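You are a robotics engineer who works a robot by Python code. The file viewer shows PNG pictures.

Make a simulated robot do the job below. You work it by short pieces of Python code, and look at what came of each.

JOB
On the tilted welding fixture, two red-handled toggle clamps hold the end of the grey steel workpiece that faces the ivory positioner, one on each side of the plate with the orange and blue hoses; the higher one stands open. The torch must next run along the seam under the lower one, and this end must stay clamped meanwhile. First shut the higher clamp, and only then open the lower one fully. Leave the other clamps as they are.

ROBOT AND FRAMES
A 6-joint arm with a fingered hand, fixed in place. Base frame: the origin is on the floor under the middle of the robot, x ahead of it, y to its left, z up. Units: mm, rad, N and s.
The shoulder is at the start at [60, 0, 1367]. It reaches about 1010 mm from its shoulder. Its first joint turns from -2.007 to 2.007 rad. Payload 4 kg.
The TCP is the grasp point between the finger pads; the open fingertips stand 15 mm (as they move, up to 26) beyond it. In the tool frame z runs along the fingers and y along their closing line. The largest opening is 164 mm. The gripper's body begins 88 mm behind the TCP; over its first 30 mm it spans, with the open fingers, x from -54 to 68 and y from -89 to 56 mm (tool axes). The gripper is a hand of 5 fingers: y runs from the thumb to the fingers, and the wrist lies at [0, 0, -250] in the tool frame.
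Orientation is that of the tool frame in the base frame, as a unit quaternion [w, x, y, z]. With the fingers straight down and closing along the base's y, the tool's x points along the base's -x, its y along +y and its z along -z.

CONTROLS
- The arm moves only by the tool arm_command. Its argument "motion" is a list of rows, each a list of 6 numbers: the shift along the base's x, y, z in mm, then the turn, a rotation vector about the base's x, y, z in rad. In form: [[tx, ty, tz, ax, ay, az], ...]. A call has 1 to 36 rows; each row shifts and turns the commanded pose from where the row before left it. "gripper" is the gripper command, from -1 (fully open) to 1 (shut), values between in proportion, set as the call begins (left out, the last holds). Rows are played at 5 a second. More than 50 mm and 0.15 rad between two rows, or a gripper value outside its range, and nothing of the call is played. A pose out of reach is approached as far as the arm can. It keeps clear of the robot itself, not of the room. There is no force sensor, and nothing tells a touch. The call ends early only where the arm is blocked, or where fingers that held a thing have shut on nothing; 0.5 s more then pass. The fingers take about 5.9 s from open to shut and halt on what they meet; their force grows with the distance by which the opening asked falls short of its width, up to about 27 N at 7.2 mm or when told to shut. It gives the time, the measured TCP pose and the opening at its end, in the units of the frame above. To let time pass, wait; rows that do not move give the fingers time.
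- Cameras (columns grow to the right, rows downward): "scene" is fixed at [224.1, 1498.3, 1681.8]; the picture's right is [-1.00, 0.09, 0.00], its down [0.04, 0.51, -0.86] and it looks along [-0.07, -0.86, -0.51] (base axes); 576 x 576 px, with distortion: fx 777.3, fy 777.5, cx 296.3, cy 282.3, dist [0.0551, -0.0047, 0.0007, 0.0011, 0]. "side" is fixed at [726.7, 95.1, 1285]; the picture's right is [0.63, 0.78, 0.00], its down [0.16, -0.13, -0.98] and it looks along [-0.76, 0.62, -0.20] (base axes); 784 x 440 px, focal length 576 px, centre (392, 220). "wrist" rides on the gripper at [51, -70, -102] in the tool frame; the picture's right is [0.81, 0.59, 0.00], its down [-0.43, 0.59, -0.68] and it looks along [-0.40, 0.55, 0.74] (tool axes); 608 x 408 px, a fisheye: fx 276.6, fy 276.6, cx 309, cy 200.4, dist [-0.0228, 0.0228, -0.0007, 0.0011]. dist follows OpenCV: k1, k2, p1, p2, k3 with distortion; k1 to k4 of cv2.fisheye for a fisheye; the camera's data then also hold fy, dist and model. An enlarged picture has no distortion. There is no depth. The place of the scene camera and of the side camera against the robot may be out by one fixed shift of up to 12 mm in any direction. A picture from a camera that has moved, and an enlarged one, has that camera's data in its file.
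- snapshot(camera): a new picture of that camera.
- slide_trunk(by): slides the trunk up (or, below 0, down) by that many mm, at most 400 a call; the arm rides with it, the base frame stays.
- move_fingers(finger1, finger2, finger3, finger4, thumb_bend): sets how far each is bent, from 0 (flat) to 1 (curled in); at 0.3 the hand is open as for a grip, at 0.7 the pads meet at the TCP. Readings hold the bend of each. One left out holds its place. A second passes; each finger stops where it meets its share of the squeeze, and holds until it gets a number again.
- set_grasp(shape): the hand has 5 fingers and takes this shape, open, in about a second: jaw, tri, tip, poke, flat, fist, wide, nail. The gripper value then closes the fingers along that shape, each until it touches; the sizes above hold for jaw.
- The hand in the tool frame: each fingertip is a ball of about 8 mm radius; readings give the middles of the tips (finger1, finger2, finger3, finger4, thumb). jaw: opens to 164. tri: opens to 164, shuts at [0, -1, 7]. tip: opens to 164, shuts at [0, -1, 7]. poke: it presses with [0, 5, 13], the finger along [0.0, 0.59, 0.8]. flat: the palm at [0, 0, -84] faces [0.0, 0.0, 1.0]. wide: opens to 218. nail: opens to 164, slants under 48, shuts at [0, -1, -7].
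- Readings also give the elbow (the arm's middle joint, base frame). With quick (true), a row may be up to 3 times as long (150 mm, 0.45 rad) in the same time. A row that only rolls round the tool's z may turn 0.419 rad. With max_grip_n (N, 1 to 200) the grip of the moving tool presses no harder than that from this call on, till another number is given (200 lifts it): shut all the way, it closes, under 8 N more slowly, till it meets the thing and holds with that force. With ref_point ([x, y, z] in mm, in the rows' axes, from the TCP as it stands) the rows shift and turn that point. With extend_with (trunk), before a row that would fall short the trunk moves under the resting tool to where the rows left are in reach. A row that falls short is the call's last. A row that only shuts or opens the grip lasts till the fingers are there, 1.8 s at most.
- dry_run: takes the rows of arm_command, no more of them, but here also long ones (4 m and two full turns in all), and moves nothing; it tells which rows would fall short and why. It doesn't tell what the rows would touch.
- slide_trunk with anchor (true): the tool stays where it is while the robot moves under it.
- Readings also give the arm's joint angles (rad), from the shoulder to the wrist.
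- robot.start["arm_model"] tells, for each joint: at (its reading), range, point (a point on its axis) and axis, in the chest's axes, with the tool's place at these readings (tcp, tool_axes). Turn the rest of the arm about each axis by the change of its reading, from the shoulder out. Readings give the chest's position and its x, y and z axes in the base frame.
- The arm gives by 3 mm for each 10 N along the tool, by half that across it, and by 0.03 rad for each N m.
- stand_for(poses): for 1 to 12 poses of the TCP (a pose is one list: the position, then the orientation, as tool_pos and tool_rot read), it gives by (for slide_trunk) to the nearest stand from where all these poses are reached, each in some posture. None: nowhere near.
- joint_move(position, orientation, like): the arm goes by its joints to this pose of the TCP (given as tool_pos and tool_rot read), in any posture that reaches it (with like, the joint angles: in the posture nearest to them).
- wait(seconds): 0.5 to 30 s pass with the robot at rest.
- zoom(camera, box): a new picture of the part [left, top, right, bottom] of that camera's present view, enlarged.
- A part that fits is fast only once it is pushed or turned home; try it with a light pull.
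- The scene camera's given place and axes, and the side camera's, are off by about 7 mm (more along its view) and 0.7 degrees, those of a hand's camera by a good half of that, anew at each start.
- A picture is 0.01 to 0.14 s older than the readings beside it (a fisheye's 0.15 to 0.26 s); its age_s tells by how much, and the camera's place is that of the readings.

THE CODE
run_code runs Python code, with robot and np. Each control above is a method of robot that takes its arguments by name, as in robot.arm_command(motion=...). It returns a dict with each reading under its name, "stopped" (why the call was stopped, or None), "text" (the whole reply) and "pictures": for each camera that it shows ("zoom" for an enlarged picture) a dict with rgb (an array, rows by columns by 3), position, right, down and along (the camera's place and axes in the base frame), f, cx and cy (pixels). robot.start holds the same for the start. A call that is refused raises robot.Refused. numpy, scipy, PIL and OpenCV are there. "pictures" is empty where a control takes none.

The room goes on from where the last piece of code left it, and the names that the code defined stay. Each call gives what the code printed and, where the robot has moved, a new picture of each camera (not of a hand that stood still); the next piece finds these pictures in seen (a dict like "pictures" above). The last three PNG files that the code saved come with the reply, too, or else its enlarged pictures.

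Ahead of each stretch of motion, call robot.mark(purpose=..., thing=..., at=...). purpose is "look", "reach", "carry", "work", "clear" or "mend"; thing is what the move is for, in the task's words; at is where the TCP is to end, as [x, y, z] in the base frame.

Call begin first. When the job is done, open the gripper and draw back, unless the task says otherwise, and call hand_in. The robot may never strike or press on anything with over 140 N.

Request:
begin()

```text
The code runs in /workdir/runs/start0.
t: 0.0
tool_pos: [-26.3, 519.5, 1253.8]
tool_rot: [0.0, 0.0, 1.0, -0.001]
width: 164.2
shape: jaw
bend: [0.3, 0.3, 0.3, 0.3, 0.3]
fingertips: [[84.8, -27.9, 6.7], [53.2, 72.4, 7.3], [-53.2, 72.7, 6.7], [-85.2, -28.1, 7.8], [0.2, -90.5, 6.8]]
joint angles: [-1.737, 0.349, 0.0, 1.773, 0.0, 1.018, 0.166]
elbow: [37.1, 157.1, 1686.0]
trunk travel left (down, up): [-895.0, 95.0]
chest position: [-1.1, 3.1, 1366.9]
chest axes: [[1.0, 0.0, 0.0006], [0.0, 1.0, -0.0027], [-0.0006, 0.0027, 1.0]]
at 0 s; pictures: scene, wrist, side
```

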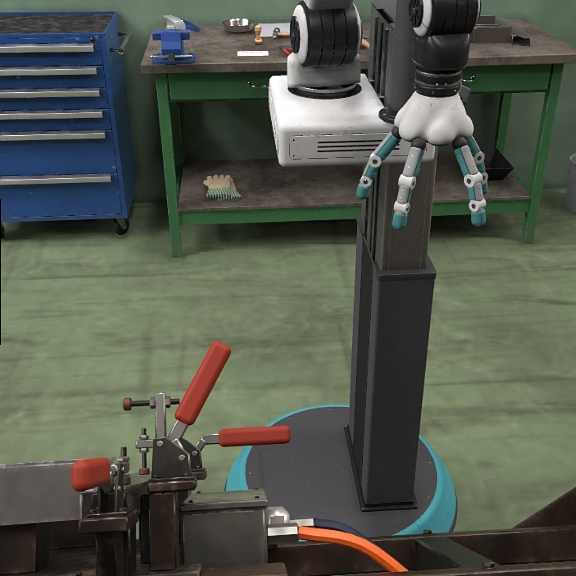

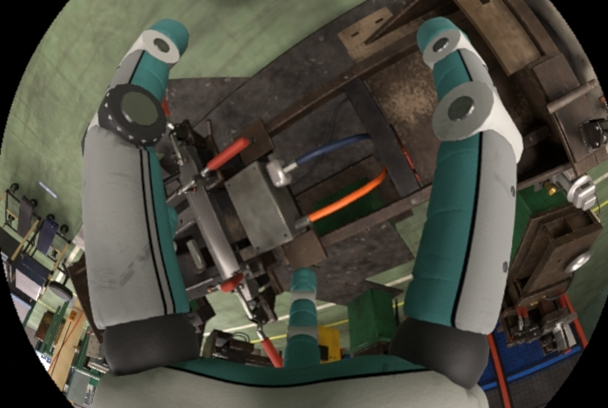

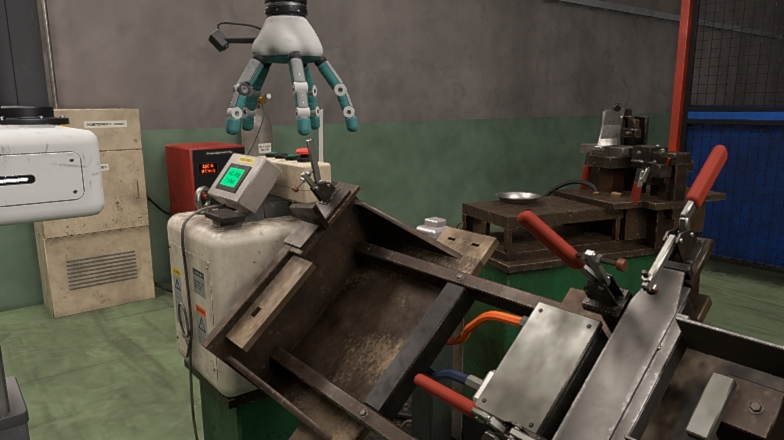

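```python
print(robot.start['text'])
print(robot.start['arm_model'])
for k,v in robot.start['pictures'].items():
    print(k,{a:b for a,b in v.items() if a!='rgb'})
z1=robot.zoom(camera='scene',box=[50,320,306,576])
z2=robot.zoom(camera='side',box=[490,120,784,340])
z3=robot.zoom(camera='side',box=[390,260,680,440])
print({a:b for a,b in z1['pictures']['zoom'].items() if a!='rgb'}, z1['pictures']['zoom']['rgb'].shape)
```

```text
t: 0.0
tool_pos: [-26.3, 519.5, 1253.8]
tool_rot: [0.0, 0.0, 1.0, -0.001]
width: 164.2
shape: jaw
bend: [0.3, 0.3, 0.3, 0.3, 0.3]
fingertips: [[84.8, -27.9, 6.7], [53.2, 72.4, 7.3], [-53.2, 72.7, 6.7], [-85.2, -28.1, 7.8], [0.2, -90.5, 6.8]]
joint angles: [-1.737, 0.349, 0.0, 1.773, 0.0, 1.018, 0.166]
elbow: [37.1, 157.1, 1686.0]
trunk travel left (down, up): [-895.0, 95.0]
chest position: [-1.1, 3.1, 1366.9]
chest axes: [[1.0, 0.0, 0.0006], [0.0, 1.0, -0.0027], [-0.0006, 0.0027, 1.0]]
{'at': [-1.73643, 0.34959, 0.0, 1.77308, -0.00035, 1.01753, 0.16581], 'range': [[-1.95477, 1.95477], [-0.31416, 2.70526], [0.0, 0.0], [0.03491, 2.56563], [-2.86234, 2.86234], [-1.41372, 1.41372], [-3.00197, 3.00197]], 'point': [[60.8, -3.4, -99.7], [60.9, -3.6, 0.3], [55.0, 31.8, 99.8], [35.1, 150.8, 318.8], [13.6, 279.7, 284.5], [-25.1, 510.9, 141.1], [-25.1, 511.2, 71.1]], 'axis': [[-0.0006, 0.0027, -1.0], [-0.9863, -0.1648, 0.0002], [0.0, 0.0, 0.0], [-0.9863, -0.1648, 0.0002], [-0.1407, 0.8414, -0.5218], [-0.9863, -0.165, -0.0001], [-0.0006, 0.0042, -1.0]], 'slides': [False, False, False, False, False, False, False], 'tcp': [-25.2, 512.0, -108.9], 'tool_axes': [[-1.0, -0.0001, 0.0006], [-0.0001, 1.0, 0.0042], [-0.0006, 0.0042, -1.0]]}
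scene {'position': array([ 224.1, 1498.3, 1681.8]), 'right': array([-0.9964,  0.0853,  0.    ]), 'down': array([ 0.0436,  0.5095, -0.8594]), 'along': array([-0.0733, -0.8563, -0.5113]), 'f': 777.3, 'cx': 296.3, 'cy': 282.3, 'fy': 777.5, 'dist': array([ 0.0551, -0.0047,  0.0007,  0.0011,  0.    ]), 'model': 'radial', 'age_s': 0.061}
wrist {'position': array([ -79.1,  447.1, 1357.6]), 'right': array([-8.088e-01,  5.879e-01, -8.000e-04]), 'down': array([0.432 , 0.5954, 0.6774]), 'along': array([ 0.3988,  0.5477, -0.7356]), 'f': 276.6, 'cx': 309.0, 'cy': 200.4, 'fy': 276.6, 'dist': array([-0.0228,  0.0228, -0.0007,  0.0011]), 'model': 'fisheye', 'age_s': 0.256}
side {'position': array([ 726.7,   95.1, 1285. ]), 'right': array([0.631 , 0.7758, 0.    ]), 'down': array([ 0.159 , -0.1293, -0.9788]), 'along': array([-0.7593,  0.6176, -0.205 ]), 'f': 576.2, 'cx': 392.0, 'cy': 220.0, 'age_s': 0.059}
{'position': array([ 224.1, 1498.3, 1681.8]), 'right': array([-0.9964,  0.0853,  0.    ]), 'down': array([ 0.0436,  0.5095, -0.8594]), 'along': array([-0.0733, -0.8563, -0.5113]), 'f': 1756.3, 'cx': 553.9, 'cy': -83.3, 'age_s': 0.061} (576, 576, 3)
at 0 s; pictures: 002_zoom.png, 003_zoom.png, 004_zoom.png
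```

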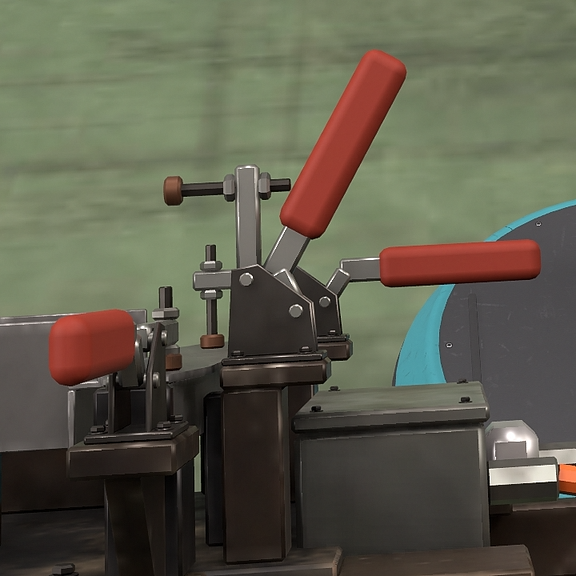

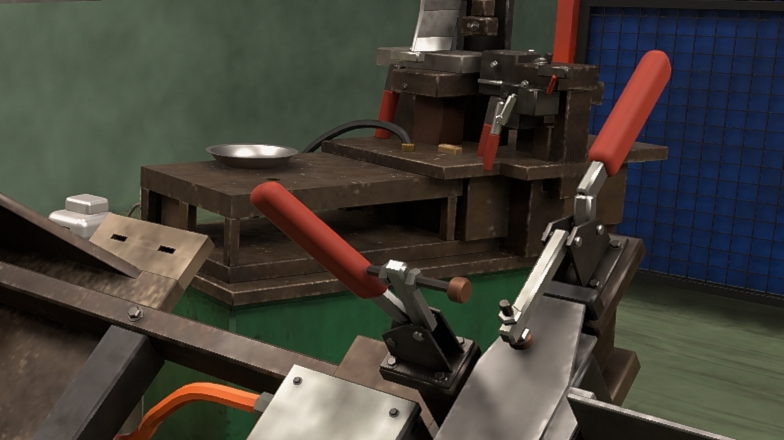

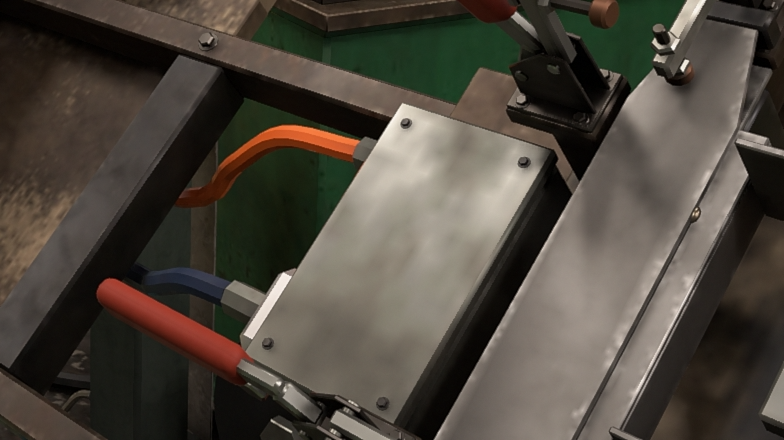

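```python
from PIL import Image
Z={}
def zoom(name,cam,box):
    r=robot.zoom(camera=cam,box=box); Z[name]=r['pictures']['zoom']; return Z[name]
Z['s1']=z1['pictures']['zoom'];Z['d1']=z2['pictures']['zoom'];Z['d2']=z3['pictures']['zoom']
zoom('s2','scene',[115,385,225,495])
zoom('d3','side',[540,235,700,325])
zoom('w1','wrist',[130,90,330,260])
for k in ['s2','d3','w1']: print(k,{a:b for a,b in Z[k].items() if a!='rgb'},Z[k]['rgb'].shape)
```

```text
s2 {'position': array([ 224.1, 1498.3, 1681.8]), 'right': array([-0.9964,  0.0853,  0.    ]), 'down': array([ 0.0436,  0.5095, -0.8594]), 'along': array([-0.0733, -0.8563, -0.5113]), 'f': 4082.0, 'cx': 948.9, 'cy': -536.2, 'age_s': 0.061} (576, 576, 3)
d3 {'position': array([ 726.7,   95.1, 1285. ]), 'right': array([0.631 , 0.7758, 0.    ]), 'down': array([ 0.159 , -0.1293, -0.9788]), 'along': array([-0.7593,  0.6176, -0.205 ]), 'f': 2817.1, 'cx': -722.7, 'cy': -73.3, 'age_s': 0.059} (440, 784, 3)
w1 {'position': array([ -79.1,  447.1, 1357.6]), 'right': array([-8.088e-01,  5.879e-01, -8.000e-04]), 'down': array([0.432 , 0.5954, 0.6774]), 'along': array([ 0.3988,  0.5477, -0.7356]), 'f': 677.9, 'cx': 553.2, 'cy': 386.8, 'age_s': 0.256} (608, 608, 3)
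at 0 s; pictures: 005_zoom.png, 006_zoom.png, 007_zoom.png
```

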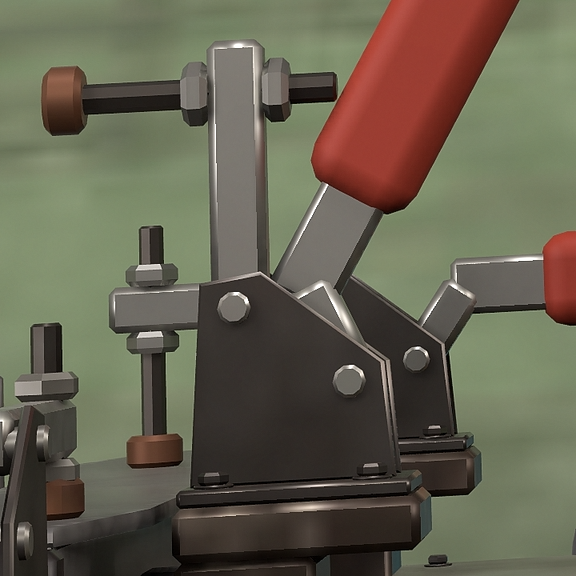

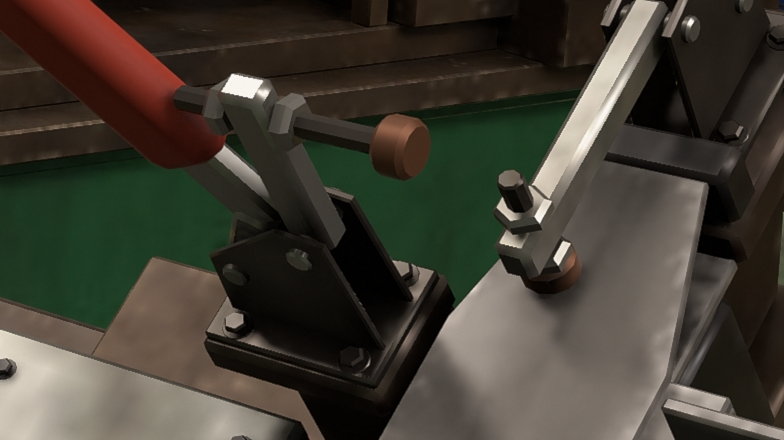

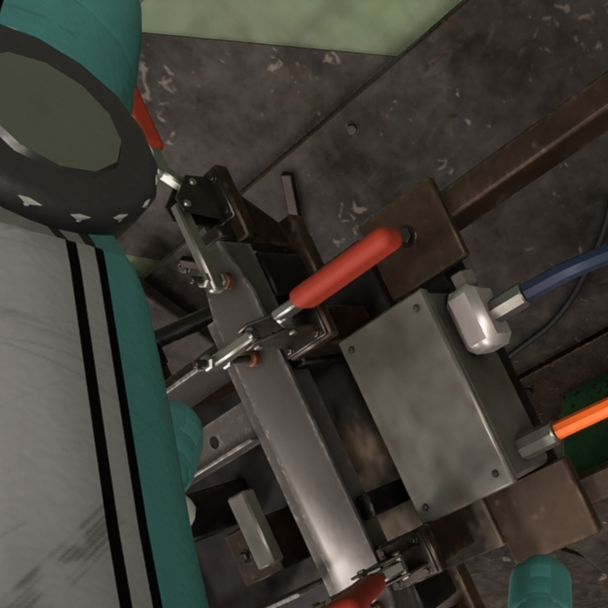

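```python
zoom('w2','wrist',[200,250,300,380])
zoom('w3','wrist',[170,125,260,205])
zoom('d4','side',[400,355,551,440])
for k in ['w2','w3','d4']: print(k,{a:b for a,b in Z[k].items() if a!='rgb'},Z[k]['rgb'].shape)
```

```text
w2 {'position': array([ -79.1,  447.1, 1357.6]), 'right': array([-8.088e-01,  5.879e-01, -8.000e-04]), 'down': array([0.432 , 0.5954, 0.6774]), 'along': array([ 0.3988,  0.5477, -0.7356]), 'f': 954.0, 'cx': 556.7, 'cy': -173.2, 'age_s': 0.256} (608, 608, 3)
w3 {'position': array([ -79.1,  447.1, 1357.6]), 'right': array([-8.088e-01,  5.879e-01, -8.000e-04]), 'down': array([0.432 , 0.5954, 0.6774]), 'along': array([ 0.3988,  0.5477, -0.7356]), 'f': 1558.1, 'cx': 886.8, 'cy': 530.1, 'age_s': 0.256} (608, 608, 3)
d4 {'position': array([ 726.7,   95.1, 1285. ]), 'right': array([0.631 , 0.7758, 0.    ]), 'down': array([ 0.159 , -0.1293, -0.9788]), 'along': array([-0.7593,  0.6176, -0.205 ]), 'f': 2982.9, 'cx': -40.2, 'cy': -698.8, 'age_s': 0.059} (440, 784, 3)
at 0 s; pictures: 008_zoom.png, 009_zoom.png, 010_zoom.png
```

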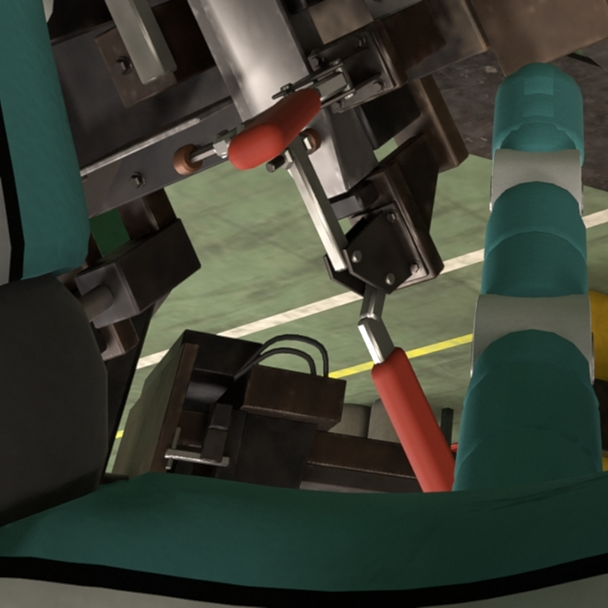

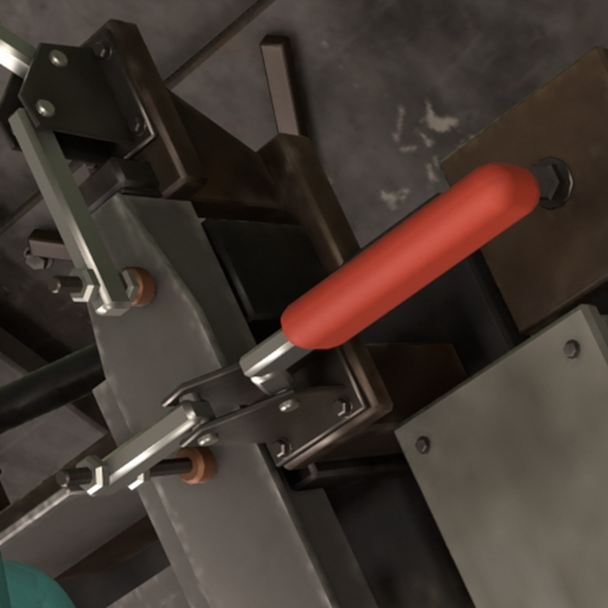

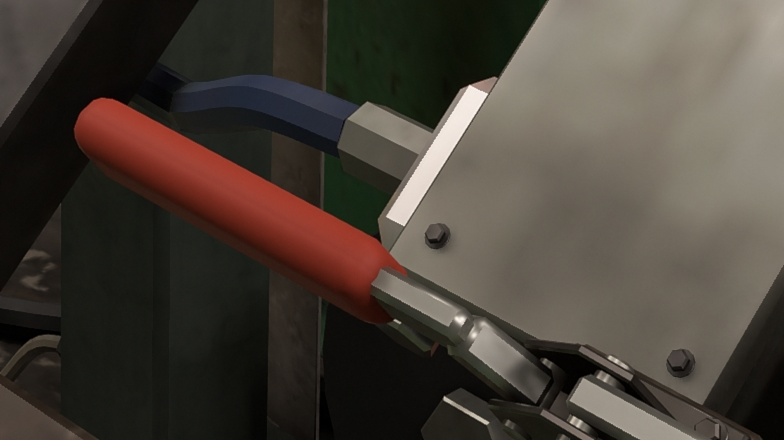

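```python
def ray(c,u,v):
    d=c['along']+c['right']*(u-c['cx'])/c['f']+c['down']*(v-c['cy'])/c['f']
    return c['position'].astype(float),d/np.linalg.norm(d)
def tri(obs):
    A=np.zeros((3,3));b=np.zeros(3);R=[]
    for k,u,v in obs:
        p,d=ray(Z[k],u,v);M=np.eye(3)-np.outer(d,d);A+=M;b+=M@p;R.append((p,M))
    x=np.linalg.solve(A,b)
    return x,[round(float(np.linalg.norm(M@(x-p))),1) for p,M in R]
def proj(c,X):
    r=np.asarray(X)-c['position'];z=r@c['along']
    return np.array([c['cx']+c['f']*(r@c['right'])/z,c['cy']+c['f']*(r@c['down'])/z])
np.set_printoptions(precision=3,suppress=True)
OBS={
'b_hy_lx':[('d2',405,123),('w1',495,473),('s1',466,399)],
'b_hy_hx':[('d2',524,161),('w1',425,507),('s1',317,406)],
'b_ly_lx':[('d4',436,234),('w3',571,349),('s1',463,380)],
'b_ly_hx':[('d4',680,361),('w3',422,445),('s1',334,386)],
'H_tip':[('d1',258,189),('w2',243,152),('s1',388,56)],
'L_tip':[('d4',85,113),('w3',528,180),('s1',540,259)],
'H_pad':[('d3',402,147),('w2',184,158),('s2',64,101)],
'L_pad':[('w3',200,465),('s2',155,450)],
'L_base':[('d4',390,292),('w3',296,330),('s1',381,267)],
'H_base':[('d3',197,150),('s2',352,192)],
'3_pad':[('d3',553,270),('w2',310,140),('s2',60,498)],
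'L_pivA':[('w3',207,439)],
'L_pivB':[('w3',289,405),('s2',415,358)],
}
for k,o in OBS.items():
    if len(o)>1: print(k,*tri(o))
```

```text
b_hy_lx [223.213 796.824 966.184] [3.1, 13.1, 13.1]
b_hy_hx [305.476 795.331 967.42 ] [3.7, 13.2, 14.1]
b_ly_lx [222.646 674.603 857.969] [3.8, 14.0, 13.6]
b_ly_hx [305.249 673.347 859.133] [3.8, 14.1, 14.2]
H_tip [ 258.044  694.338 1133.416] [3.6, 15.9, 17.4]
L_tip [164.155 600.028 892.764] [6.3, 13.6, 13.6]
H_pad [ 376.606  738.629 1082.096] [5.4, 14.7, 17.2]
L_pad [386.45  623.261 856.527] [14.5, 14.5]
L_base [274.209 596.909 891.463] [4.8, 16.2, 16.2]
H_base [ 299.436  773.864 1062.31 ] [0.8, 0.8]
3_pad [ 376.237  821.732 1033.999] [4.9, 13.7, 16.3]
L_pivB [312.341 616.754 878.81 ] [14.6, 14.6]
at 0 s; pictures: none, as the robot has not moved
```

```python
zoom('sh','scene',[345,90,505,250])
zoom('dh','side',[195,35,385,142])
from scipy.spatial.transform import Rotation as Rot
def Rq(q): return Rot.from_quat([q[1],q[2],q[3],q[0]]).as_matrix()
def tips(r): return np.array(r['tool_pos'])+np.array(r['fingertips'])@Rq(r['tool_rot']).T
print(robot.start.keys())
T0=tips(robot.start);print(T0)
for k in ['sh','dh']:
    print(k,Z[k]['f'],[proj(Z[k],t) for t in T0])
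```

```text
dict_keys(['stopped', 'text', 't', 'tool_pos', 'tool_rot', 'width', 'shape', 'bend', 'fingertips', 'joint angles', 'elbow', 'trunk travel left (down, up)', 'chest position', 'chest axes', 'pictures', 'arm_model'])
[[-111.1    491.587 1247.156]
 [ -79.5    591.885 1246.355]
 [  26.9    592.186 1246.955]
 [  58.9    491.384 1246.056]
 [ -26.5    428.987 1247.181]]
sh 2807.8 [array([453.583, 302.241]), array([444.547, 414.918]), array([155.79 , 424.487]), array([ 26.751, 319.197]), array([210.163, 249.676])]
dh 2369.6 [array([222.026, 367.618]), array([496.165, 365.476]), array([654.761, 373.394]), array([456.035, 388.627]), array([159.378, 381.038])]
at 0 s; pictures: 011_zoom.png, 012_zoom.png
```

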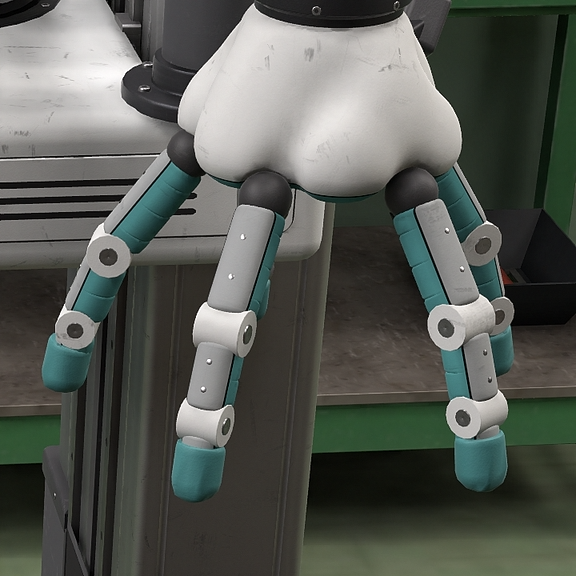

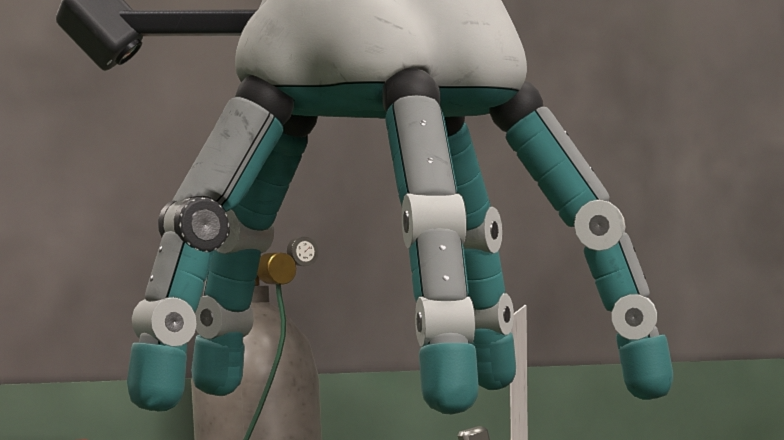

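```python
from scipy.optimize import least_squares
CAM={k:{'s':'scene','d':'side','w':'wrist'}[k[0]] for k in Z}
TOOLR={k:Rq(robot.start['tool_rot']) for k in Z if k[0]=='w'}
def corr(k,P):
    c=dict(Z[k]); i={'s':0,'d':1,'w':2}[k[0]]
    dp=P[6*i:6*i+3].copy(); dr=P[6*i+3:6*i+6]
    if i==2:
        R=TOOLR[k]; dp=R@dp; dr=R@dr
    else: dp=dp+P[18:21]
    M=Rot.from_rotvec(dr).as_matrix()
    c['position']=c['position']+dp
    for a in ['right','down','along']: c[a]=M@c[a]
    return c
CTRL=[('sh',481,470,T0[1]),('sh',197,479,T0[2]),('sh',63,372,T0[3]),
('dh',156,386,T0[4]),('dh',217,374,T0[0]),('dh',493,369,T0[1]),('dh',649,376,T0[2]),('dh',450,389,T0[3])]
OBS['H_boltA']=[('d3',407,271),('s2',212,478)]
SIG={'H_tip':3,'L_tip':3,'L_base':3,'H_base':3,'3_pad':2,'H_pad':1.2,'L_pad':1.2}
def ba():
    names=[k for k,o in OBS.items() if len(o)>1]
    X0=np.concatenate([np.zeros(21)]+[tri(OBS[k])[0] for k in names])
    sp=np.array([4.5]*3+[0.007]*3+[4.5]*3+[0.007]*3+[2.5]*3+[0.004]*3+[6]*3)
    def res(X):
        P=X[:21];C={k:corr(k,P) for k in Z};r=list(P/sp)
        def e(k,u,v,x,s):
            c=C[k];z=(x-c['position'])@c['along'];return (proj(c,x)-[u,v])*z/c['f']/s
        for k,u,v,x in CTRL: r+=list(e(k,u,v,x,1.0))
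        for i,n in enumerate(names):
            for k,u,v in OBS[n]: r+=list(e(k,u,v,X[21+3*i:24+3*i],SIG.get(n,0.6)))
        return np.array(r)
    s=least_squares(res,X0,x_scale='jac',loss='soft_l1',f_scale=2)
    return s.x[:21],{n:s.x[21+3*i:24+3*i] for i,n in enumerate(names)},s
P,PT,s=ba()
print(P,s.cost)
def tri2(obs):
    A=np.zeros((3,3));b=np.zeros(3);R=[]
    for k,u,v in obs:
        p,d=ray(corr(k,P),u,v);M=np.eye(3)-np.outer(d,d);A+=M;b+=M@p;R.append((p,M))
    x=np.linalg.solve(A,b)
    return x,[round(float(np.linalg.norm(M@(x-p))),1) for p,M in R]
for n in PT: print(n,PT[n],tri2(OBS[n])[1])
print(s.fun[21:21+16])
```

```text
[ 7.71   0.549  6.734 -0.013 -0.001  0.002 -3.319  0.688 -4.034 -0.004
  0.005  0.002 -0.185  4.137  2.747 -0.    -0.001 -0.004  5.333  2.231
  3.143] 15.164994727578952
b_hy_lx [228.161 789.791 972.433] [0.4, 0.4, 0.1]
b_hy_hx [310.429 789.282 973.3  ] [0.4, 0.3, 0.4]
b_ly_lx [228.111 668.297 866.762] [0.2, 0.1, 0.1]
b_ly_hx [310.575 667.622 867.421] [0.2, 0.4, 0.3]
H_tip [ 264.104  689.831 1138.728] [1.1, 2.7, 2.1]
L_tip [170.127 594.407 902.226] [3.0, 0.3, 3.0]
H_pad [ 382.382  734.649 1087.276] [0.6, 1.1, 1.3]
L_pad [391.491 621.209 868.52 ] [0.5, 0.5]
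L_base [280.168 591.686 900.039] [1.2, 1.7, 1.4]
H_base [ 315.081  752.143 1068.372] [0.7, 0.7]
3_pad [ 381.395  816.92  1038.905] [1.6, 0.7, 1.7]
L_pivB [317.111 614.072 891.219] [0.0, 0.0]
H_boltA [ 347.809  805.25  1031.452] [0.2, 0.2]
[ 0.147 -0.337 -0.615  0.06   0.624  0.623 -0.47  -0.027  0.509 -0.582
 -0.153 -0.073  0.467 -0.143  0.191  0.866]
at 0 s; pictures: none, as the robot has not moved
```

```python
ex=(PT['b_hy_hx']-PT['b_hy_lx'])+(PT['b_ly_hx']-PT['b_ly_lx']);ex/=np.linalg.norm(ex)
eu=(PT['b_hy_hx']-PT['b_ly_hx'])+(PT['b_hy_lx']-PT['b_ly_lx']);eu/=np.linalg.norm(eu)
print(ex,eu,ex@eu)
ex-=eu*(ex@eu);ex/=np.linalg.norm(ex);en=np.cross(ex,eu)
F=np.array([ex,eu,en]).T;O=PT['b_ly_hx'].copy()
toF=lambda X:(np.asarray(X)-O)@F
toB=lambda x:O+F@np.asarray(x,float)
for n in PT: print(n,toF(PT[n]))
def bp(k,u,v,U,ax=1):
    p,d=ray(corr(k,P),u,v);p=toF(p);d=d@F;return p+d*(U-p[ax])/d[ax]
zoom('s3','scene',[165,332,265,432])
zoom('s4','scene',[185,390,295,500])
print(toF(corr('s3',P)['position']),toF([60,0,1367]),toF(robot.start['tool_pos']))
```

```text
[ 1.    -0.007  0.009] [-0.     0.754  0.656] 0.00036417941283907067
b_hy_lx [-82.371 161.12   -0.   ]
b_hy_hx [ -0.098 161.281   0.026]
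b_ly_lx [-82.469   0.101   0.026]
b_ly_hx [0. 0. 0.]
H_tip [-44.185 194.849 190.636]
L_tip [-139.578  -32.35    75.954]
H_pad [ 73.287 194.854 121.021]
L_pad [ 81.267 -34.318  30.345]
L_base [-29.544 -35.87   74.802]
H_base [  5.689 195.663  96.067]
3_pad [ 71.249 225.172  30.547]
L_pivB [  7.15  -24.782  53.023]
H_boltA [ 37.686 211.486  32.977]
[ -72.204 1169.832   75.634] [-241.071 -175.69   817.988] [-332.26   141.962  392.637]
at 0 s; pictures: 013_zoom.png, 014_zoom.png
```

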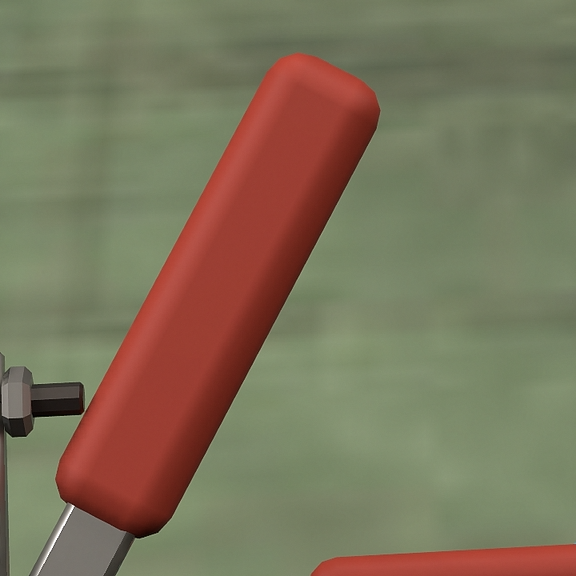

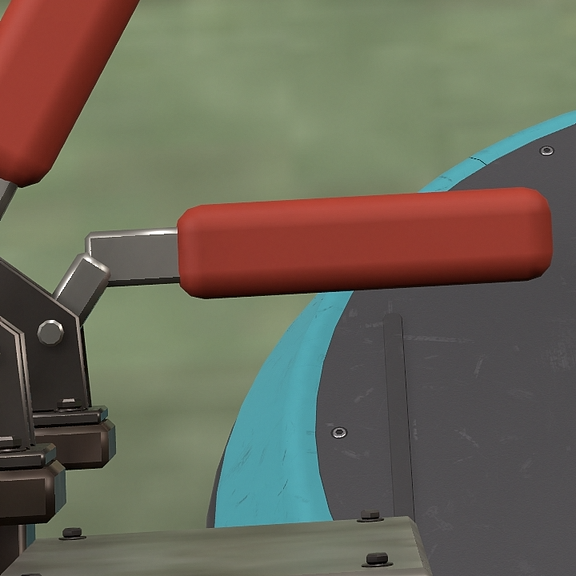

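```python
UH,UL=195.0,-34.7
pH=bp('s2',349,380,UH+10);aH=bp('s2',233,306,UH+10)
pL=bp('s4',50,332,UL+10)
print('pivots',pH,aH,pL)
def rel(x,p):
    d=x-p;return d[[0,2]],round(np.hypot(d[0],d[2]),1),round(np.degrees(np.arctan2(d[2],-d[0])),1)
Ht=bp('s3',337,69,UH);Hb=bp('s3',104,520,UH)
Lt=bp('s4',551,233,UL);Lb=bp('s4',178,252,UL)
print('H',rel(Ht,pH),rel(Hb,pH),rel(Ht,Hb))
print('L',rel(Lt,pL),rel(Lb,pL),rel(Lt,Lb))
print('w',np.linalg.norm(bp('s4',360,196,UL)-bp('s4',365,290,UL)))
# thickness from the side view
print(bp('d4',258,176,75,2),bp('d4',222,238,75,2))
print('bar H top',bp('s2',235,42,UH),'screw end',bp('s2',337,87,UH))
print('bar L',bp('s2',110,310,UL),bp('s2',150,227,UL))
# third clamp
x,r=tri2([('d1',660,58),('s1',72,348)]);print('3 tip',x,toF(x),r)
x,r=tri2([('d1',602,168),('w2',387,358)]);print('3 base',x,toF(x),r)
print('4th', bp('w3',135,288,30.5,2), bp('w1',157,148,75,2), bp('w1',138,95,75,2))
print('valve', tri2([('w1',487,335),('s1',512,425)]), toF(tri2([('w1',487,335),('s1',512,425)])[0]))
```

```text
pivots [  6.952 205.     53.162] [ 33.079 205.     70.983] [  6.887 -24.7    52.852]
H (array([-53.261, 135.587]), np.float64(145.7), np.float64(68.6)) (array([-1.33 , 41.291]), np.float64(41.3), np.float64(88.2)) (array([-51.931,  94.296]), np.float64(107.7), np.float64(61.2))
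L (array([-144.311,   21.159]), np.float64(145.9), np.float64(8.3)) (array([-36.452,  20.647]), np.float64(41.9), np.float64(29.5)) (array([-107.859,    0.511]), np.float64(107.9), np.float64(0.3))
w 26.737414952043125
[-82.594 -24.814  75.   ] [-81.365 -43.102  75.   ]
bar H top [ 32.991 195.    131.637] screw end [  9.416 195.    120.172]
bar L [ 94.081 -34.7    70.305] [ 82.582 -34.7    93.145]
3 tip [ 380.793  988.357 1212.881] [ 70.939 468.704  49.277] [0.5, 0.5]
3 base [ 382.326  910.915 1142.74 ] [ 72.417 364.24   47.173] [0.9, 0.9]
4th [  72.545 -111.566   30.5  ] [  38.397 -223.174   75.   ] [  32.864 -272.898   75.   ]
valve (array([195.634, 722.018, 876.514]), [4.5, 4.5]) [-115.256   47.04   -27.497]
at 0 s; pictures: none, as the robot has not moved
```

```python
from scipy.spatial.transform import Slerp
from scipy.interpolate import CubicSpline
PVH=np.array([6.9,UH,53.0]);PVL=np.array([6.9,UL,53.0])
def ab(th):
    t=np.radians(th);return np.array([-np.cos(t),0,np.sin(t)]),np.array([np.sin(t),0,np.cos(t)])
def toolF(phi):
    a,b=ab(phi);return np.array([a,[0,1,0],-b]).T
def poseF(c,phi):
    R=toolF(phi);return toB(np.asarray(c,float)-R@np.array([0,-1,7.])),F@R
def hp(pv,th,A,B):
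    a,b=ab(th);return pv+A*a+B*b
def quat(R):
    q=Rot.from_matrix(R).as_quat();return [q[3],q[0],q[1],q[2]]
CMD=[np.array(robot.start['tool_pos'],float),Rq(robot.start['tool_rot'])]
def rows_of(poses,start=None):
    p,R=start or CMD;rows=[]
    for p2,R2 in poses:
        rows.append([float(v) for v in np.r_[p2-p,Rot.from_matrix(R2@R.T).as_rotvec()]]);p,R=p2,R2
    return rows
def flow(start,vias,end,n,rot_done=1.0):
    pts=np.array([start[0]]+list(vias)+[end[0]]);s=np.r_[0,np.cumsum(np.linalg.norm(np.diff(pts,axis=0),axis=1))];s/=s[-1]
    cs=CubicSpline(s,pts,bc_type='natural');sl=Slerp([0,1],Rot.from_matrix([start[1],end[1]]))
    out=[]
    for i in range(1,n+1):
        t=i/n;e=0.5-0.5*np.cos(np.pi*t);e=0.75*e+0.25*t
        out.append((cs(e),sl(min(1,e/rot_done)).as_matrix()))
    return out
pre=poseF(hp(PVH,60.5,125,42.4+22),35)
app=flow(CMD,[toB([-130,180,305]),toB([-25,194,243])],pre,30)
push=[poseF(hp(PVH,th,125,42.4),35*th/60.5) for th in np.linspace(60.5,0,7)]
low=[poseF(hp(PVH,0,125,100),0),poseF(hp(PVL,0,130,80),-20),poseF(hp(PVL,0,118,18),-20)]+[poseF(hp(PVL,th,118,18),th-20) for th in np.linspace(10,61,6)]+[poseF(hp(PVL,61,135,80),41)]
print(robot.dry_run(motion=rows_of(app))['text'])
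print(robot.dry_run(motion=rows_of(app[5::6]+push+low))['text'])
for p,R in app[::3]: print(p,toF(p))
```

```text
every row is in reach
fingertips at the last pose, as now bent (base frame): [[240.0, 634.0, 1161.0], [266.0, 722.0, 1214.0], [354.0, 761.0, 1169.0], [380.0, 697.0, 1089.0], [310.0, 618.0, 1084.0]]
would fall short: row 14, 15, 16, 17 (row 14: joint 4, 6 at its end (1 is at the shoulder); short by 163.0 mm and 0.279 rad; another posture of the arm reaches the last pose; with extend_with the robot looks for a place from which the rows are in reach)
fingertips at the last pose, as now bent (base frame): [[255.0, 445.0, 1028.0], [280.0, 535.0, 1079.0], [360.0, 580.0, 1027.0], [385.0, 517.0, 945.0], [320.0, 434.0, 946.0]]
[ -22.599  521.101 1253.101] [-328.578  142.71   391.015]
[  -2.867  529.635 1249.37 ] [-308.945  146.693  382.369]
[  28.882  543.31  1243.352] [-277.354  153.051  368.482]
[  70.634  561.077 1235.378] [-235.81   161.209  350.317]
[ 119.606  581.402 1225.882] [-187.078  170.294  329.24 ]
[ 172.428  602.451 1215.395] [-134.511  179.276  306.895]
[ 224.248  622.88  1203.795] [-82.952 187.058 284.13 ]
[ 266.149  643.509 1188.156] [-41.349 192.345 258.302]
[ 293.144  663.558 1168.911] [-14.679 194.83  230.309]
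[ 308.257  678.865 1152.696] [  0.173 195.73  207.853]
at 0 s; pictures: scene, wrist, side
```

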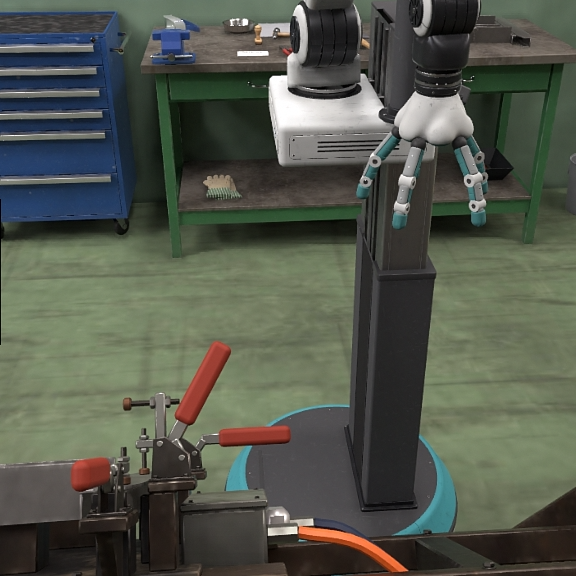

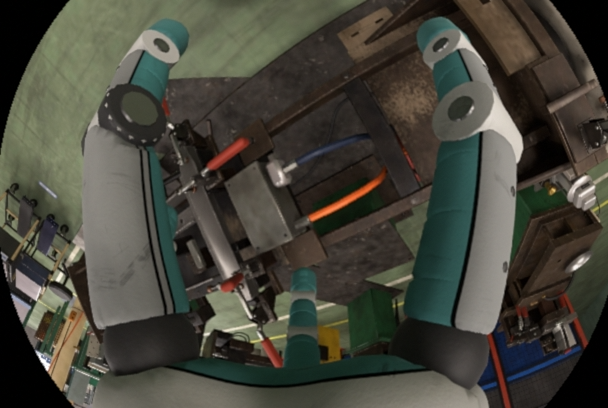

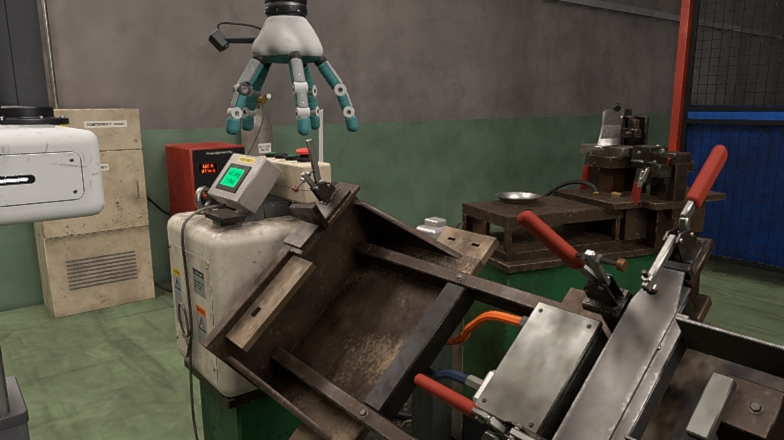

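```python
AM=robot.start['arm_model'];Q0=np.array(AM['at']);RNG=np.array(AM['range'])
CH=np.array(robot.start['chest position']);CA=np.array(robot.start['chest axes']).T
def fk(q,dz=0,pts=False):
    R=np.eye(3);t=np.zeros(3);J=[]
    for i in range(7):
        p=np.array(AM['point'][i]);J.append(CH+[0,0,dz]+CA@(R@p+t))
        if i==2: continue
        a=np.array(AM['axis'][i]);a=a/np.linalg.norm(a)
        Ri=Rot.from_rotvec(a*(q[i]-Q0[i])).as_matrix();t=t+R@(p-Ri@p);R=R@Ri
    p=CH+[0,0,dz]+CA@(R@np.array(AM['tcp'])+t);Rt=CA@R@np.array(AM['tool_axes']).T
    return (p,Rt,J) if pts else (p,Rt)
IDX=[0,1,3,4,5,6]
def ik(pose,q,dz=0):
    def r(x):
        qq=np.zeros(7);qq[IDX]=x;p,R=fk(qq,dz)
        return np.r_[p-pose[0],300*Rot.from_matrix(R@pose[1].T).as_rotvec()]
    s=least_squares(r,q[IDX],method='lm');qq=np.zeros(7);qq[IDX]=s.x;return qq,np.linalg.norm(s.fun)
def trace(poses,dz=0,q=None,start=None,sub=6):
    q=Q0.copy() if q is None else q;prev=start or CMD
    for ps in poses:
        sl=Slerp([0,1],Rot.from_matrix([prev[1],ps[1]]))
        for t in np.linspace(0,1,sub+1)[1:]:
            q,e=ik((prev[0]+(ps[0]-prev[0])*t,sl(t).as_matrix()),q,dz)
        print(ps[0].round(),q[IDX].round(2),round(e,1));prev=ps
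    return q
print(fk(Q0))
for dz in [0,90,-200,-300]:
    print(dz);trace(app[5::6]+push[::2]+low,dz)
```

```text
(array([ -26.235,  514.806, 1256.602]), array([[-1.   , -0.   ,  0.   ],
       [-0.   ,  1.   ,  0.001],
       [ 0.   ,  0.001, -1.   ]]))
0
[  17.  538. 1246.] [-1.62  0.36  1.8   0.08  0.9  -0.03] 0.0
[ 103.  574. 1229.] [-1.39  0.41  1.8   0.37  0.77 -0.51] 0.0
[ 208.  616. 1208.] [-1.13  0.6   1.64  0.76  0.83 -1.08] 0.0
[ 286.  657. 1175.] [-0.99  0.87  1.36  0.97  1.   -1.37] 0.0
[ 314.  685. 1146.] [-0.95  1.06  1.14  1.05  1.1  -1.44] 0.0
[ 295.  692. 1138.] [-0.98  1.06  1.16  1.08  1.07 -1.45] 0.0
[ 250.  703. 1126.] [-1.09  0.91  1.42  1.18  0.74 -1.53] 0.0
[ 214.  723. 1103.] [-1.23  0.88  1.52  1.33  0.42 -1.6 ] 0.0
[ 191.  749. 1072.] [-1.35  0.94  1.5   1.58  0.13 -1.75] 0.0
[ 191.  711. 1116.] [-1.34  0.78  1.67  1.68  0.14 -1.85] 0.0
[183. 552. 949.] [-1.48  1.    2.03  3.63  0.69 -3.6 ] 0.0
[196. 592. 903.] [-1.46  1.16  1.82  3.63  0.64 -3.63] 0.0
[202. 579. 918.] [-1.35  1.08  1.91  3.21  0.59 -3.37] 0.0
[212. 566. 933.] [-1.21  1.04  1.94  2.71  0.56 -3.05] 0.0
[225. 554. 946.] [-1.09  1.02  1.91  2.2   0.59 -2.69] 0.0
[240. 544. 958.] [-0.97  1.04  1.83  1.74  0.69 -2.37] 0.0
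[259. 536. 967.] [-0.88  1.09  1.68  1.41  0.86 -2.14] 0.0
[279. 531. 973.] [-0.82  1.19  1.49  1.19  1.07 -1.97] 0.0
[ 324.  501. 1008.] [-0.72  1.13  1.5   1.09  1.13 -1.94] 0.0
90
[  17.  538. 1246.] [-1.62  0.5   1.85  0.1   0.71 -0.05] 0.0
[ 103.  574. 1229.] [-1.39  0.56  1.83  0.46  0.6  -0.62] 0.0
[ 208.  616. 1208.] [-1.13  0.75  1.65  0.88  0.72 -1.25] 0.0
[ 286.  657. 1175.] [-0.99  1.03  1.32  1.04  0.94 -1.49] 0.0
[ 314.  685. 1146.] [-0.95  1.23  1.05  1.1   1.06 -1.53] 0.0
[ 295.  692. 1138.] [-0.98  1.24  1.07  1.12  1.03 -1.54] 0.0
[ 250.  703. 1126.] [-1.09  1.1   1.35  1.3   0.7  -1.68] 0.0
[ 214.  723. 1103.] [-1.23  1.07  1.44  1.58  0.41 -1.86] 0.0
[ 191.  749. 1072.] [-1.35  1.14  1.4   2.21  0.16 -2.38] 0.0
[ 191.  711. 1116.] [-1.34  0.97  1.61  2.36  0.2  -2.54] 0.0
[183. 552. 949.] [-1.48  1.26  1.85  3.59  0.76 -3.55] 0.0
[196. 592. 903.] [-1.46  1.41  1.61  3.61  0.68 -3.6 ] 0.0
[202. 579. 918.] [-1.35  1.33  1.71  3.2   0.64 -3.36] 0.0
[212. 566. 933.] [-1.21  1.28  1.76  2.75  0.62 -3.09] 0.0
[225. 554. 946.] [-1.09  1.26  1.74  2.27  0.63 -2.79] 0.0
[240. 544. 958.] [-0.97  1.28  1.65  1.82  0.71 -2.47] 0.0
[259. 536. 967.] [-0.88  1.33  1.51  1.46  0.85 -2.21] 0.0
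[279. 531. 973.] [-0.82  1.43  1.29  1.21  1.06 -2.01] 0.0
[ 324.  501. 1008.] [-0.72  1.35  1.33  1.11  1.11 -1.99] 0.0
-200
[  17.  538. 1246.] [-1.62  0.21  1.48  0.07  1.37  0.01] 0.0
[ 103.  574. 1229.] [-1.39  0.24  1.52  0.27  1.2  -0.34] 0.0
[ 208.  616. 1208.] [-1.13  0.39  1.43  0.59  1.16 -0.77] 0.0
[ 286.  657. 1175.] [-0.99  0.63  1.23  0.83  1.23 -1.05] 0.0
[ 314.  685. 1146.] [-0.95  0.8   1.08  0.94  1.27 -1.15] 0.0
[ 295.  692. 1138.] [-0.98  0.79  1.12  0.95  1.23 -1.16] 0.0
[ 250.  703. 1126.] [-1.09  0.62  1.37  0.91  0.91 -1.13] 0.0
[ 214.  723. 1103.] [-1.23  0.57  1.49  0.78  0.6  -0.97] 0.0
[ 191.  749. 1072.] [-1.35  0.61  1.51  0.39  0.35 -0.53] 0.0
[ 191.  711. 1116.] [-1.34  0.46  1.62  0.38  0.38 -0.53] 0.0
[183. 552. 949.] [-1.48  0.44  2.24 -2.29  0.41  2.26] 0.0
[196. 592. 903.] [-1.46  0.63  2.09 -2.38  0.42  2.34] 0.0
[202. 579. 918.] [-1.35  0.54  2.14 -3.01  0.28  2.85] 0.0
[212. 566. 933.] [-1.21  0.5   2.15 -4.02  0.29  3.72] 0.0
[225. 554. 946.] [-1.09  0.5   2.1  -4.62  0.47  4.21] 0.0
[240. 544. 958.] [-0.97  0.54  2.01 -4.92  0.7   4.4 ] 0.0
[259. 536. 967.] [-0.88  0.62  1.88 -5.09  0.93  4.49] 0.0
[279. 531. 973.] [-0.82  0.74  1.7  -5.2   1.17  4.55] 0.0
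[ 324.  501. 1008.] [-0.72  0.7   1.66 -5.28  1.26  4.59] 0.0
-300
[  17.  538. 1246.] [-1.62  0.25  1.19  0.07  1.62  0.03] 0.0
[ 103.  574. 1229.] [-1.39  0.25  1.25  0.26  1.44 -0.27] 0.0
[ 208.  616. 1208.] [-1.13  0.38  1.19  0.54  1.37 -0.64] 0.0
[ 286.  657. 1175.] [-0.99  0.61  1.02  0.79  1.39 -0.88] 0.0
[ 314.  685. 1146.] [-0.95  0.76  0.9   0.9   1.41 -0.97] 0.0
[ 295.  692. 1138.] [-0.98  0.74  0.95  0.91  1.36 -0.98] 0.0
[ 250.  703. 1126.] [-1.09  0.55  1.23  0.8   1.05 -0.93] 0.0
[ 214.  723. 1103.] [-1.23  0.48  1.37  0.61  0.76 -0.76] 0.0
[ 191.  749. 1072.] [-1.35  0.51  1.4   0.25  0.54 -0.38] 0.0
[ 191.  711. 1116.] [-1.34  0.37  1.49  0.25  0.59 -0.38] 0.0
[183. 552. 949.] [-1.48  0.19  2.23 -1.65  0.3   1.59] 0.0
[196. 592. 903.] [-1.46  0.38  2.12 -1.9   0.3   1.83] 0.0
[202. 579. 918.] [-1.35  0.3   2.15 -2.52  0.06  2.35] 0.0
[212. 566. 933.] [-1.21  0.27  2.15 -4.9   0.23  4.63] 0.0
[225. 554. 946.] [-1.09  0.28  2.09 -5.06  0.5   4.7 ] 0.0
[240. 544. 958.] [-0.97  0.34  2.   -5.15  0.77  4.71] 0.0
[259. 536. 967.] [-0.88  0.43  1.87 -5.21  1.02  4.71] 0.0
[279. 531. 973.] [-0.82  0.56  1.7  -5.26  1.26  4.72] 0.0
[ 324.  501. 1008.] [-0.72  0.54  1.64 -5.32  1.37  4.75] 0.0
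at 0 s; pictures: none, as the robot has not moved
```

```python
LAST=[None]
def go(poses,**kw):
    r=robot.arm_command(motion=rows_of(poses),**kw)
    CMD[0],CMD[1]=poses[-1][0].copy(),poses[-1][1].copy();LAST[0]=r
    print('stopped',r['stopped'],'t',r['t'],'width',r['width'],'q',r['joint angles'])
    print('err F',(np.array(r['tool_pos'])-CMD[0])@F,'rot',Rot.from_matrix(Rq(r['tool_rot'])@CMD[1].T).as_rotvec()@F)
    print('tips tool',r['fingertips'],'chest',r['chest position']);print('tips F',toF(tips(r)).round(1).tolist())
    return r
robot.mark(purpose='reach',thing='red handle of the higher toggle clamp',at=pre[0].tolist())
r=robot.set_grasp(shape='tri');print(r['text'])
r=go(app,gripper=1)
zoom('s5','scene',[130,270,290,430]);zoom('d5','side',[470,150,670,263])
```

```text
t: 0.9
tool_pos: [-26.3, 519.7, 1253.9]
tool_rot: [0.001, 0.0, 1.0, -0.001]
width: 164.2
shape: tri
bend: [0.0, 0.3, 0.3, 0.0, 0.23]
fingertips: [[111.2, -35.9, -10.2], [53.2, 72.4, 7.3], [-53.2, 72.7, 6.7], [-111.4, -35.9, -11.2], [0.2, -90.5, 6.8]]
joint angles: [-1.737, 0.351, 0.0, 1.772, -0.002, 1.019, 0.166]
elbow: [32.4, 155.8, 1687.4]
trunk travel left (down, up): [-895.0, 95.0]
chest position: [-1.1, 3.0, 1366.9]
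chest axes: [[1.0, 0.0, 0.0006], [0.0, 1.0, -0.0027], [-0.0006, 0.0027, 1.0]]
stopped None t 8.1 width 0.1 q [-0.944, 1.028, 0.0, 1.178, 1.056, 1.091, -1.457]
err F [ 0.54  -1.291  3.207] rot [-0.004 -0.003  0.001]
tips tool [[103.8, -33.3, -3.2], [5.5, 3.9, 10.2], [-5.8, 4.8, 9.9], [-103.0, -32.9, -2.3], [-0.1, -5.7, 6.0]] chest [0.7, 3.5, 1367.0]
tips F [[-77.4, 161.6, 264.5], [-4.4, 198.6, 197.2], [5.1, 199.5, 191.0], [91.9, 161.7, 145.6], [2.6, 189.0, 197.5]]
at 8 s; pictures: scene, wrist, side, 020_zoom.png, 021_zoom.png
```

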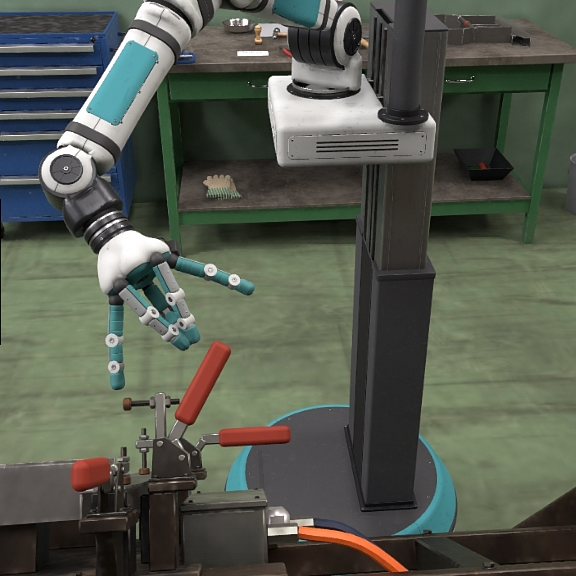

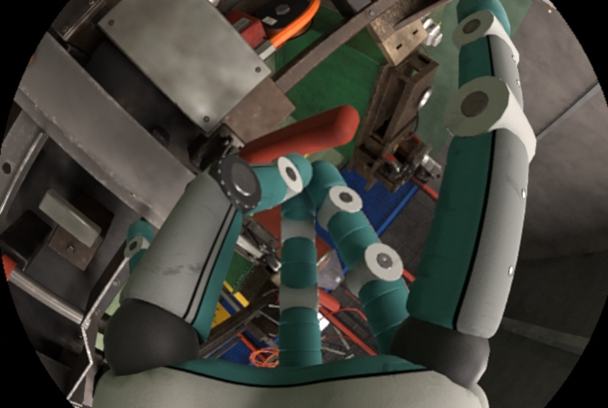

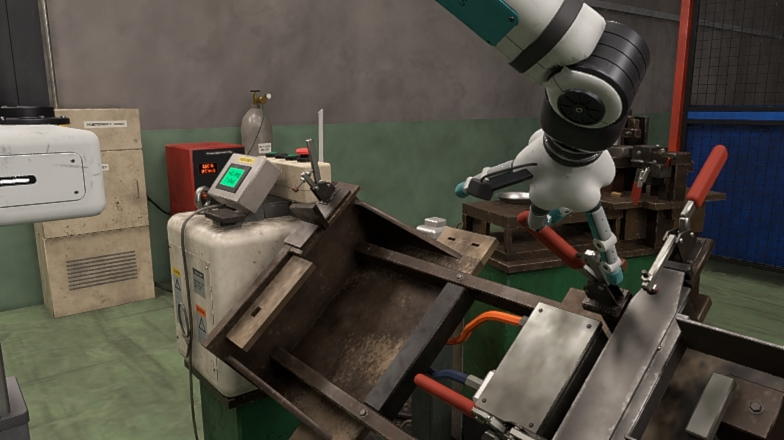

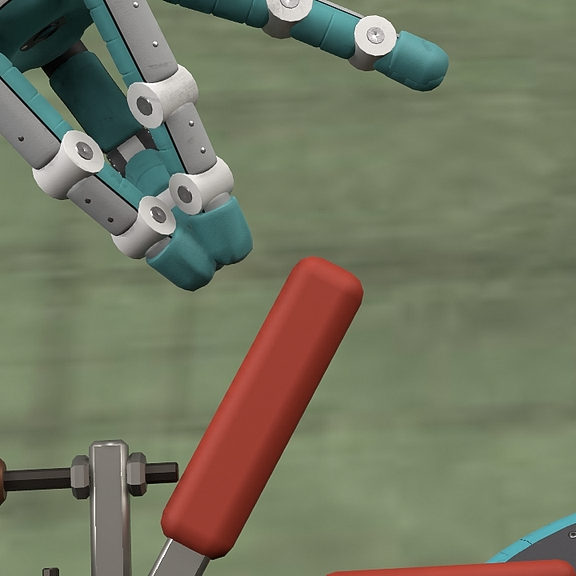

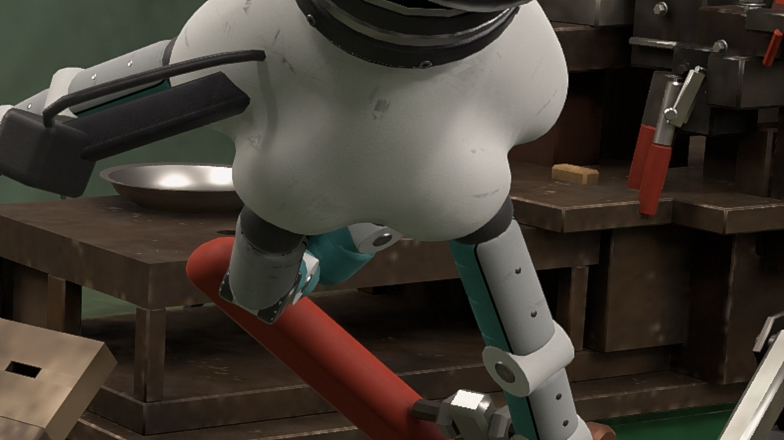

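```python
import cv2
zoom('w5','wrist',[200,70,400,230]);TOOLR['w5']=Rq(LAST[0]['tool_rot'])
zoom('w6','wrist',[90,0,290,140]);TOOLR['w6']=Rq(LAST[0]['tool_rot'])
def overlay(k,thH,thL,name=None):
    c=corr(k,P);im=np.ascontiguousarray(Z[k]['rgb']).copy()
    I=lambda X:tuple(int(round(v)) for v in proj(c,X))
    for t in tips(LAST[0]):
        z=(t-c['position'])@c['along']
        if z>20: cv2.circle(im,I(t),int(8*c['f']/z),(255,255,0),1)
    for pv,th in [(PVH,thH),(PVL,thL)]:
        for du in [0]:
            q=[toB(hp(pv,th,A,B)+[0,du,0]) for A,B in [(36.5,7.6),(144.3,7.6),(144.3,34.4),(36.5,34.4)]]
            if min((x-c['position'])@c['along'] for x in q)>20:
                for i in range(4): cv2.line(im,I(q[i]),I(q[(i+1)%4]),(0,255,0),1)
    for n in PT:
        if n.startswith('b_') and (PT[n]-c['position'])@c['along']>20: cv2.drawMarker(im,I(PT[n]),(0,255,255),cv2.MARKER_CROSS,8,1)
    Image.fromarray(im).save(name or f'ov_{k}.png')
for k in ['s5','w5','w6']: overlay(k,60.4,0)
```

```text
at 8 s; pictures: ov_s5.png, ov_w5.png, ov_w6.png
```

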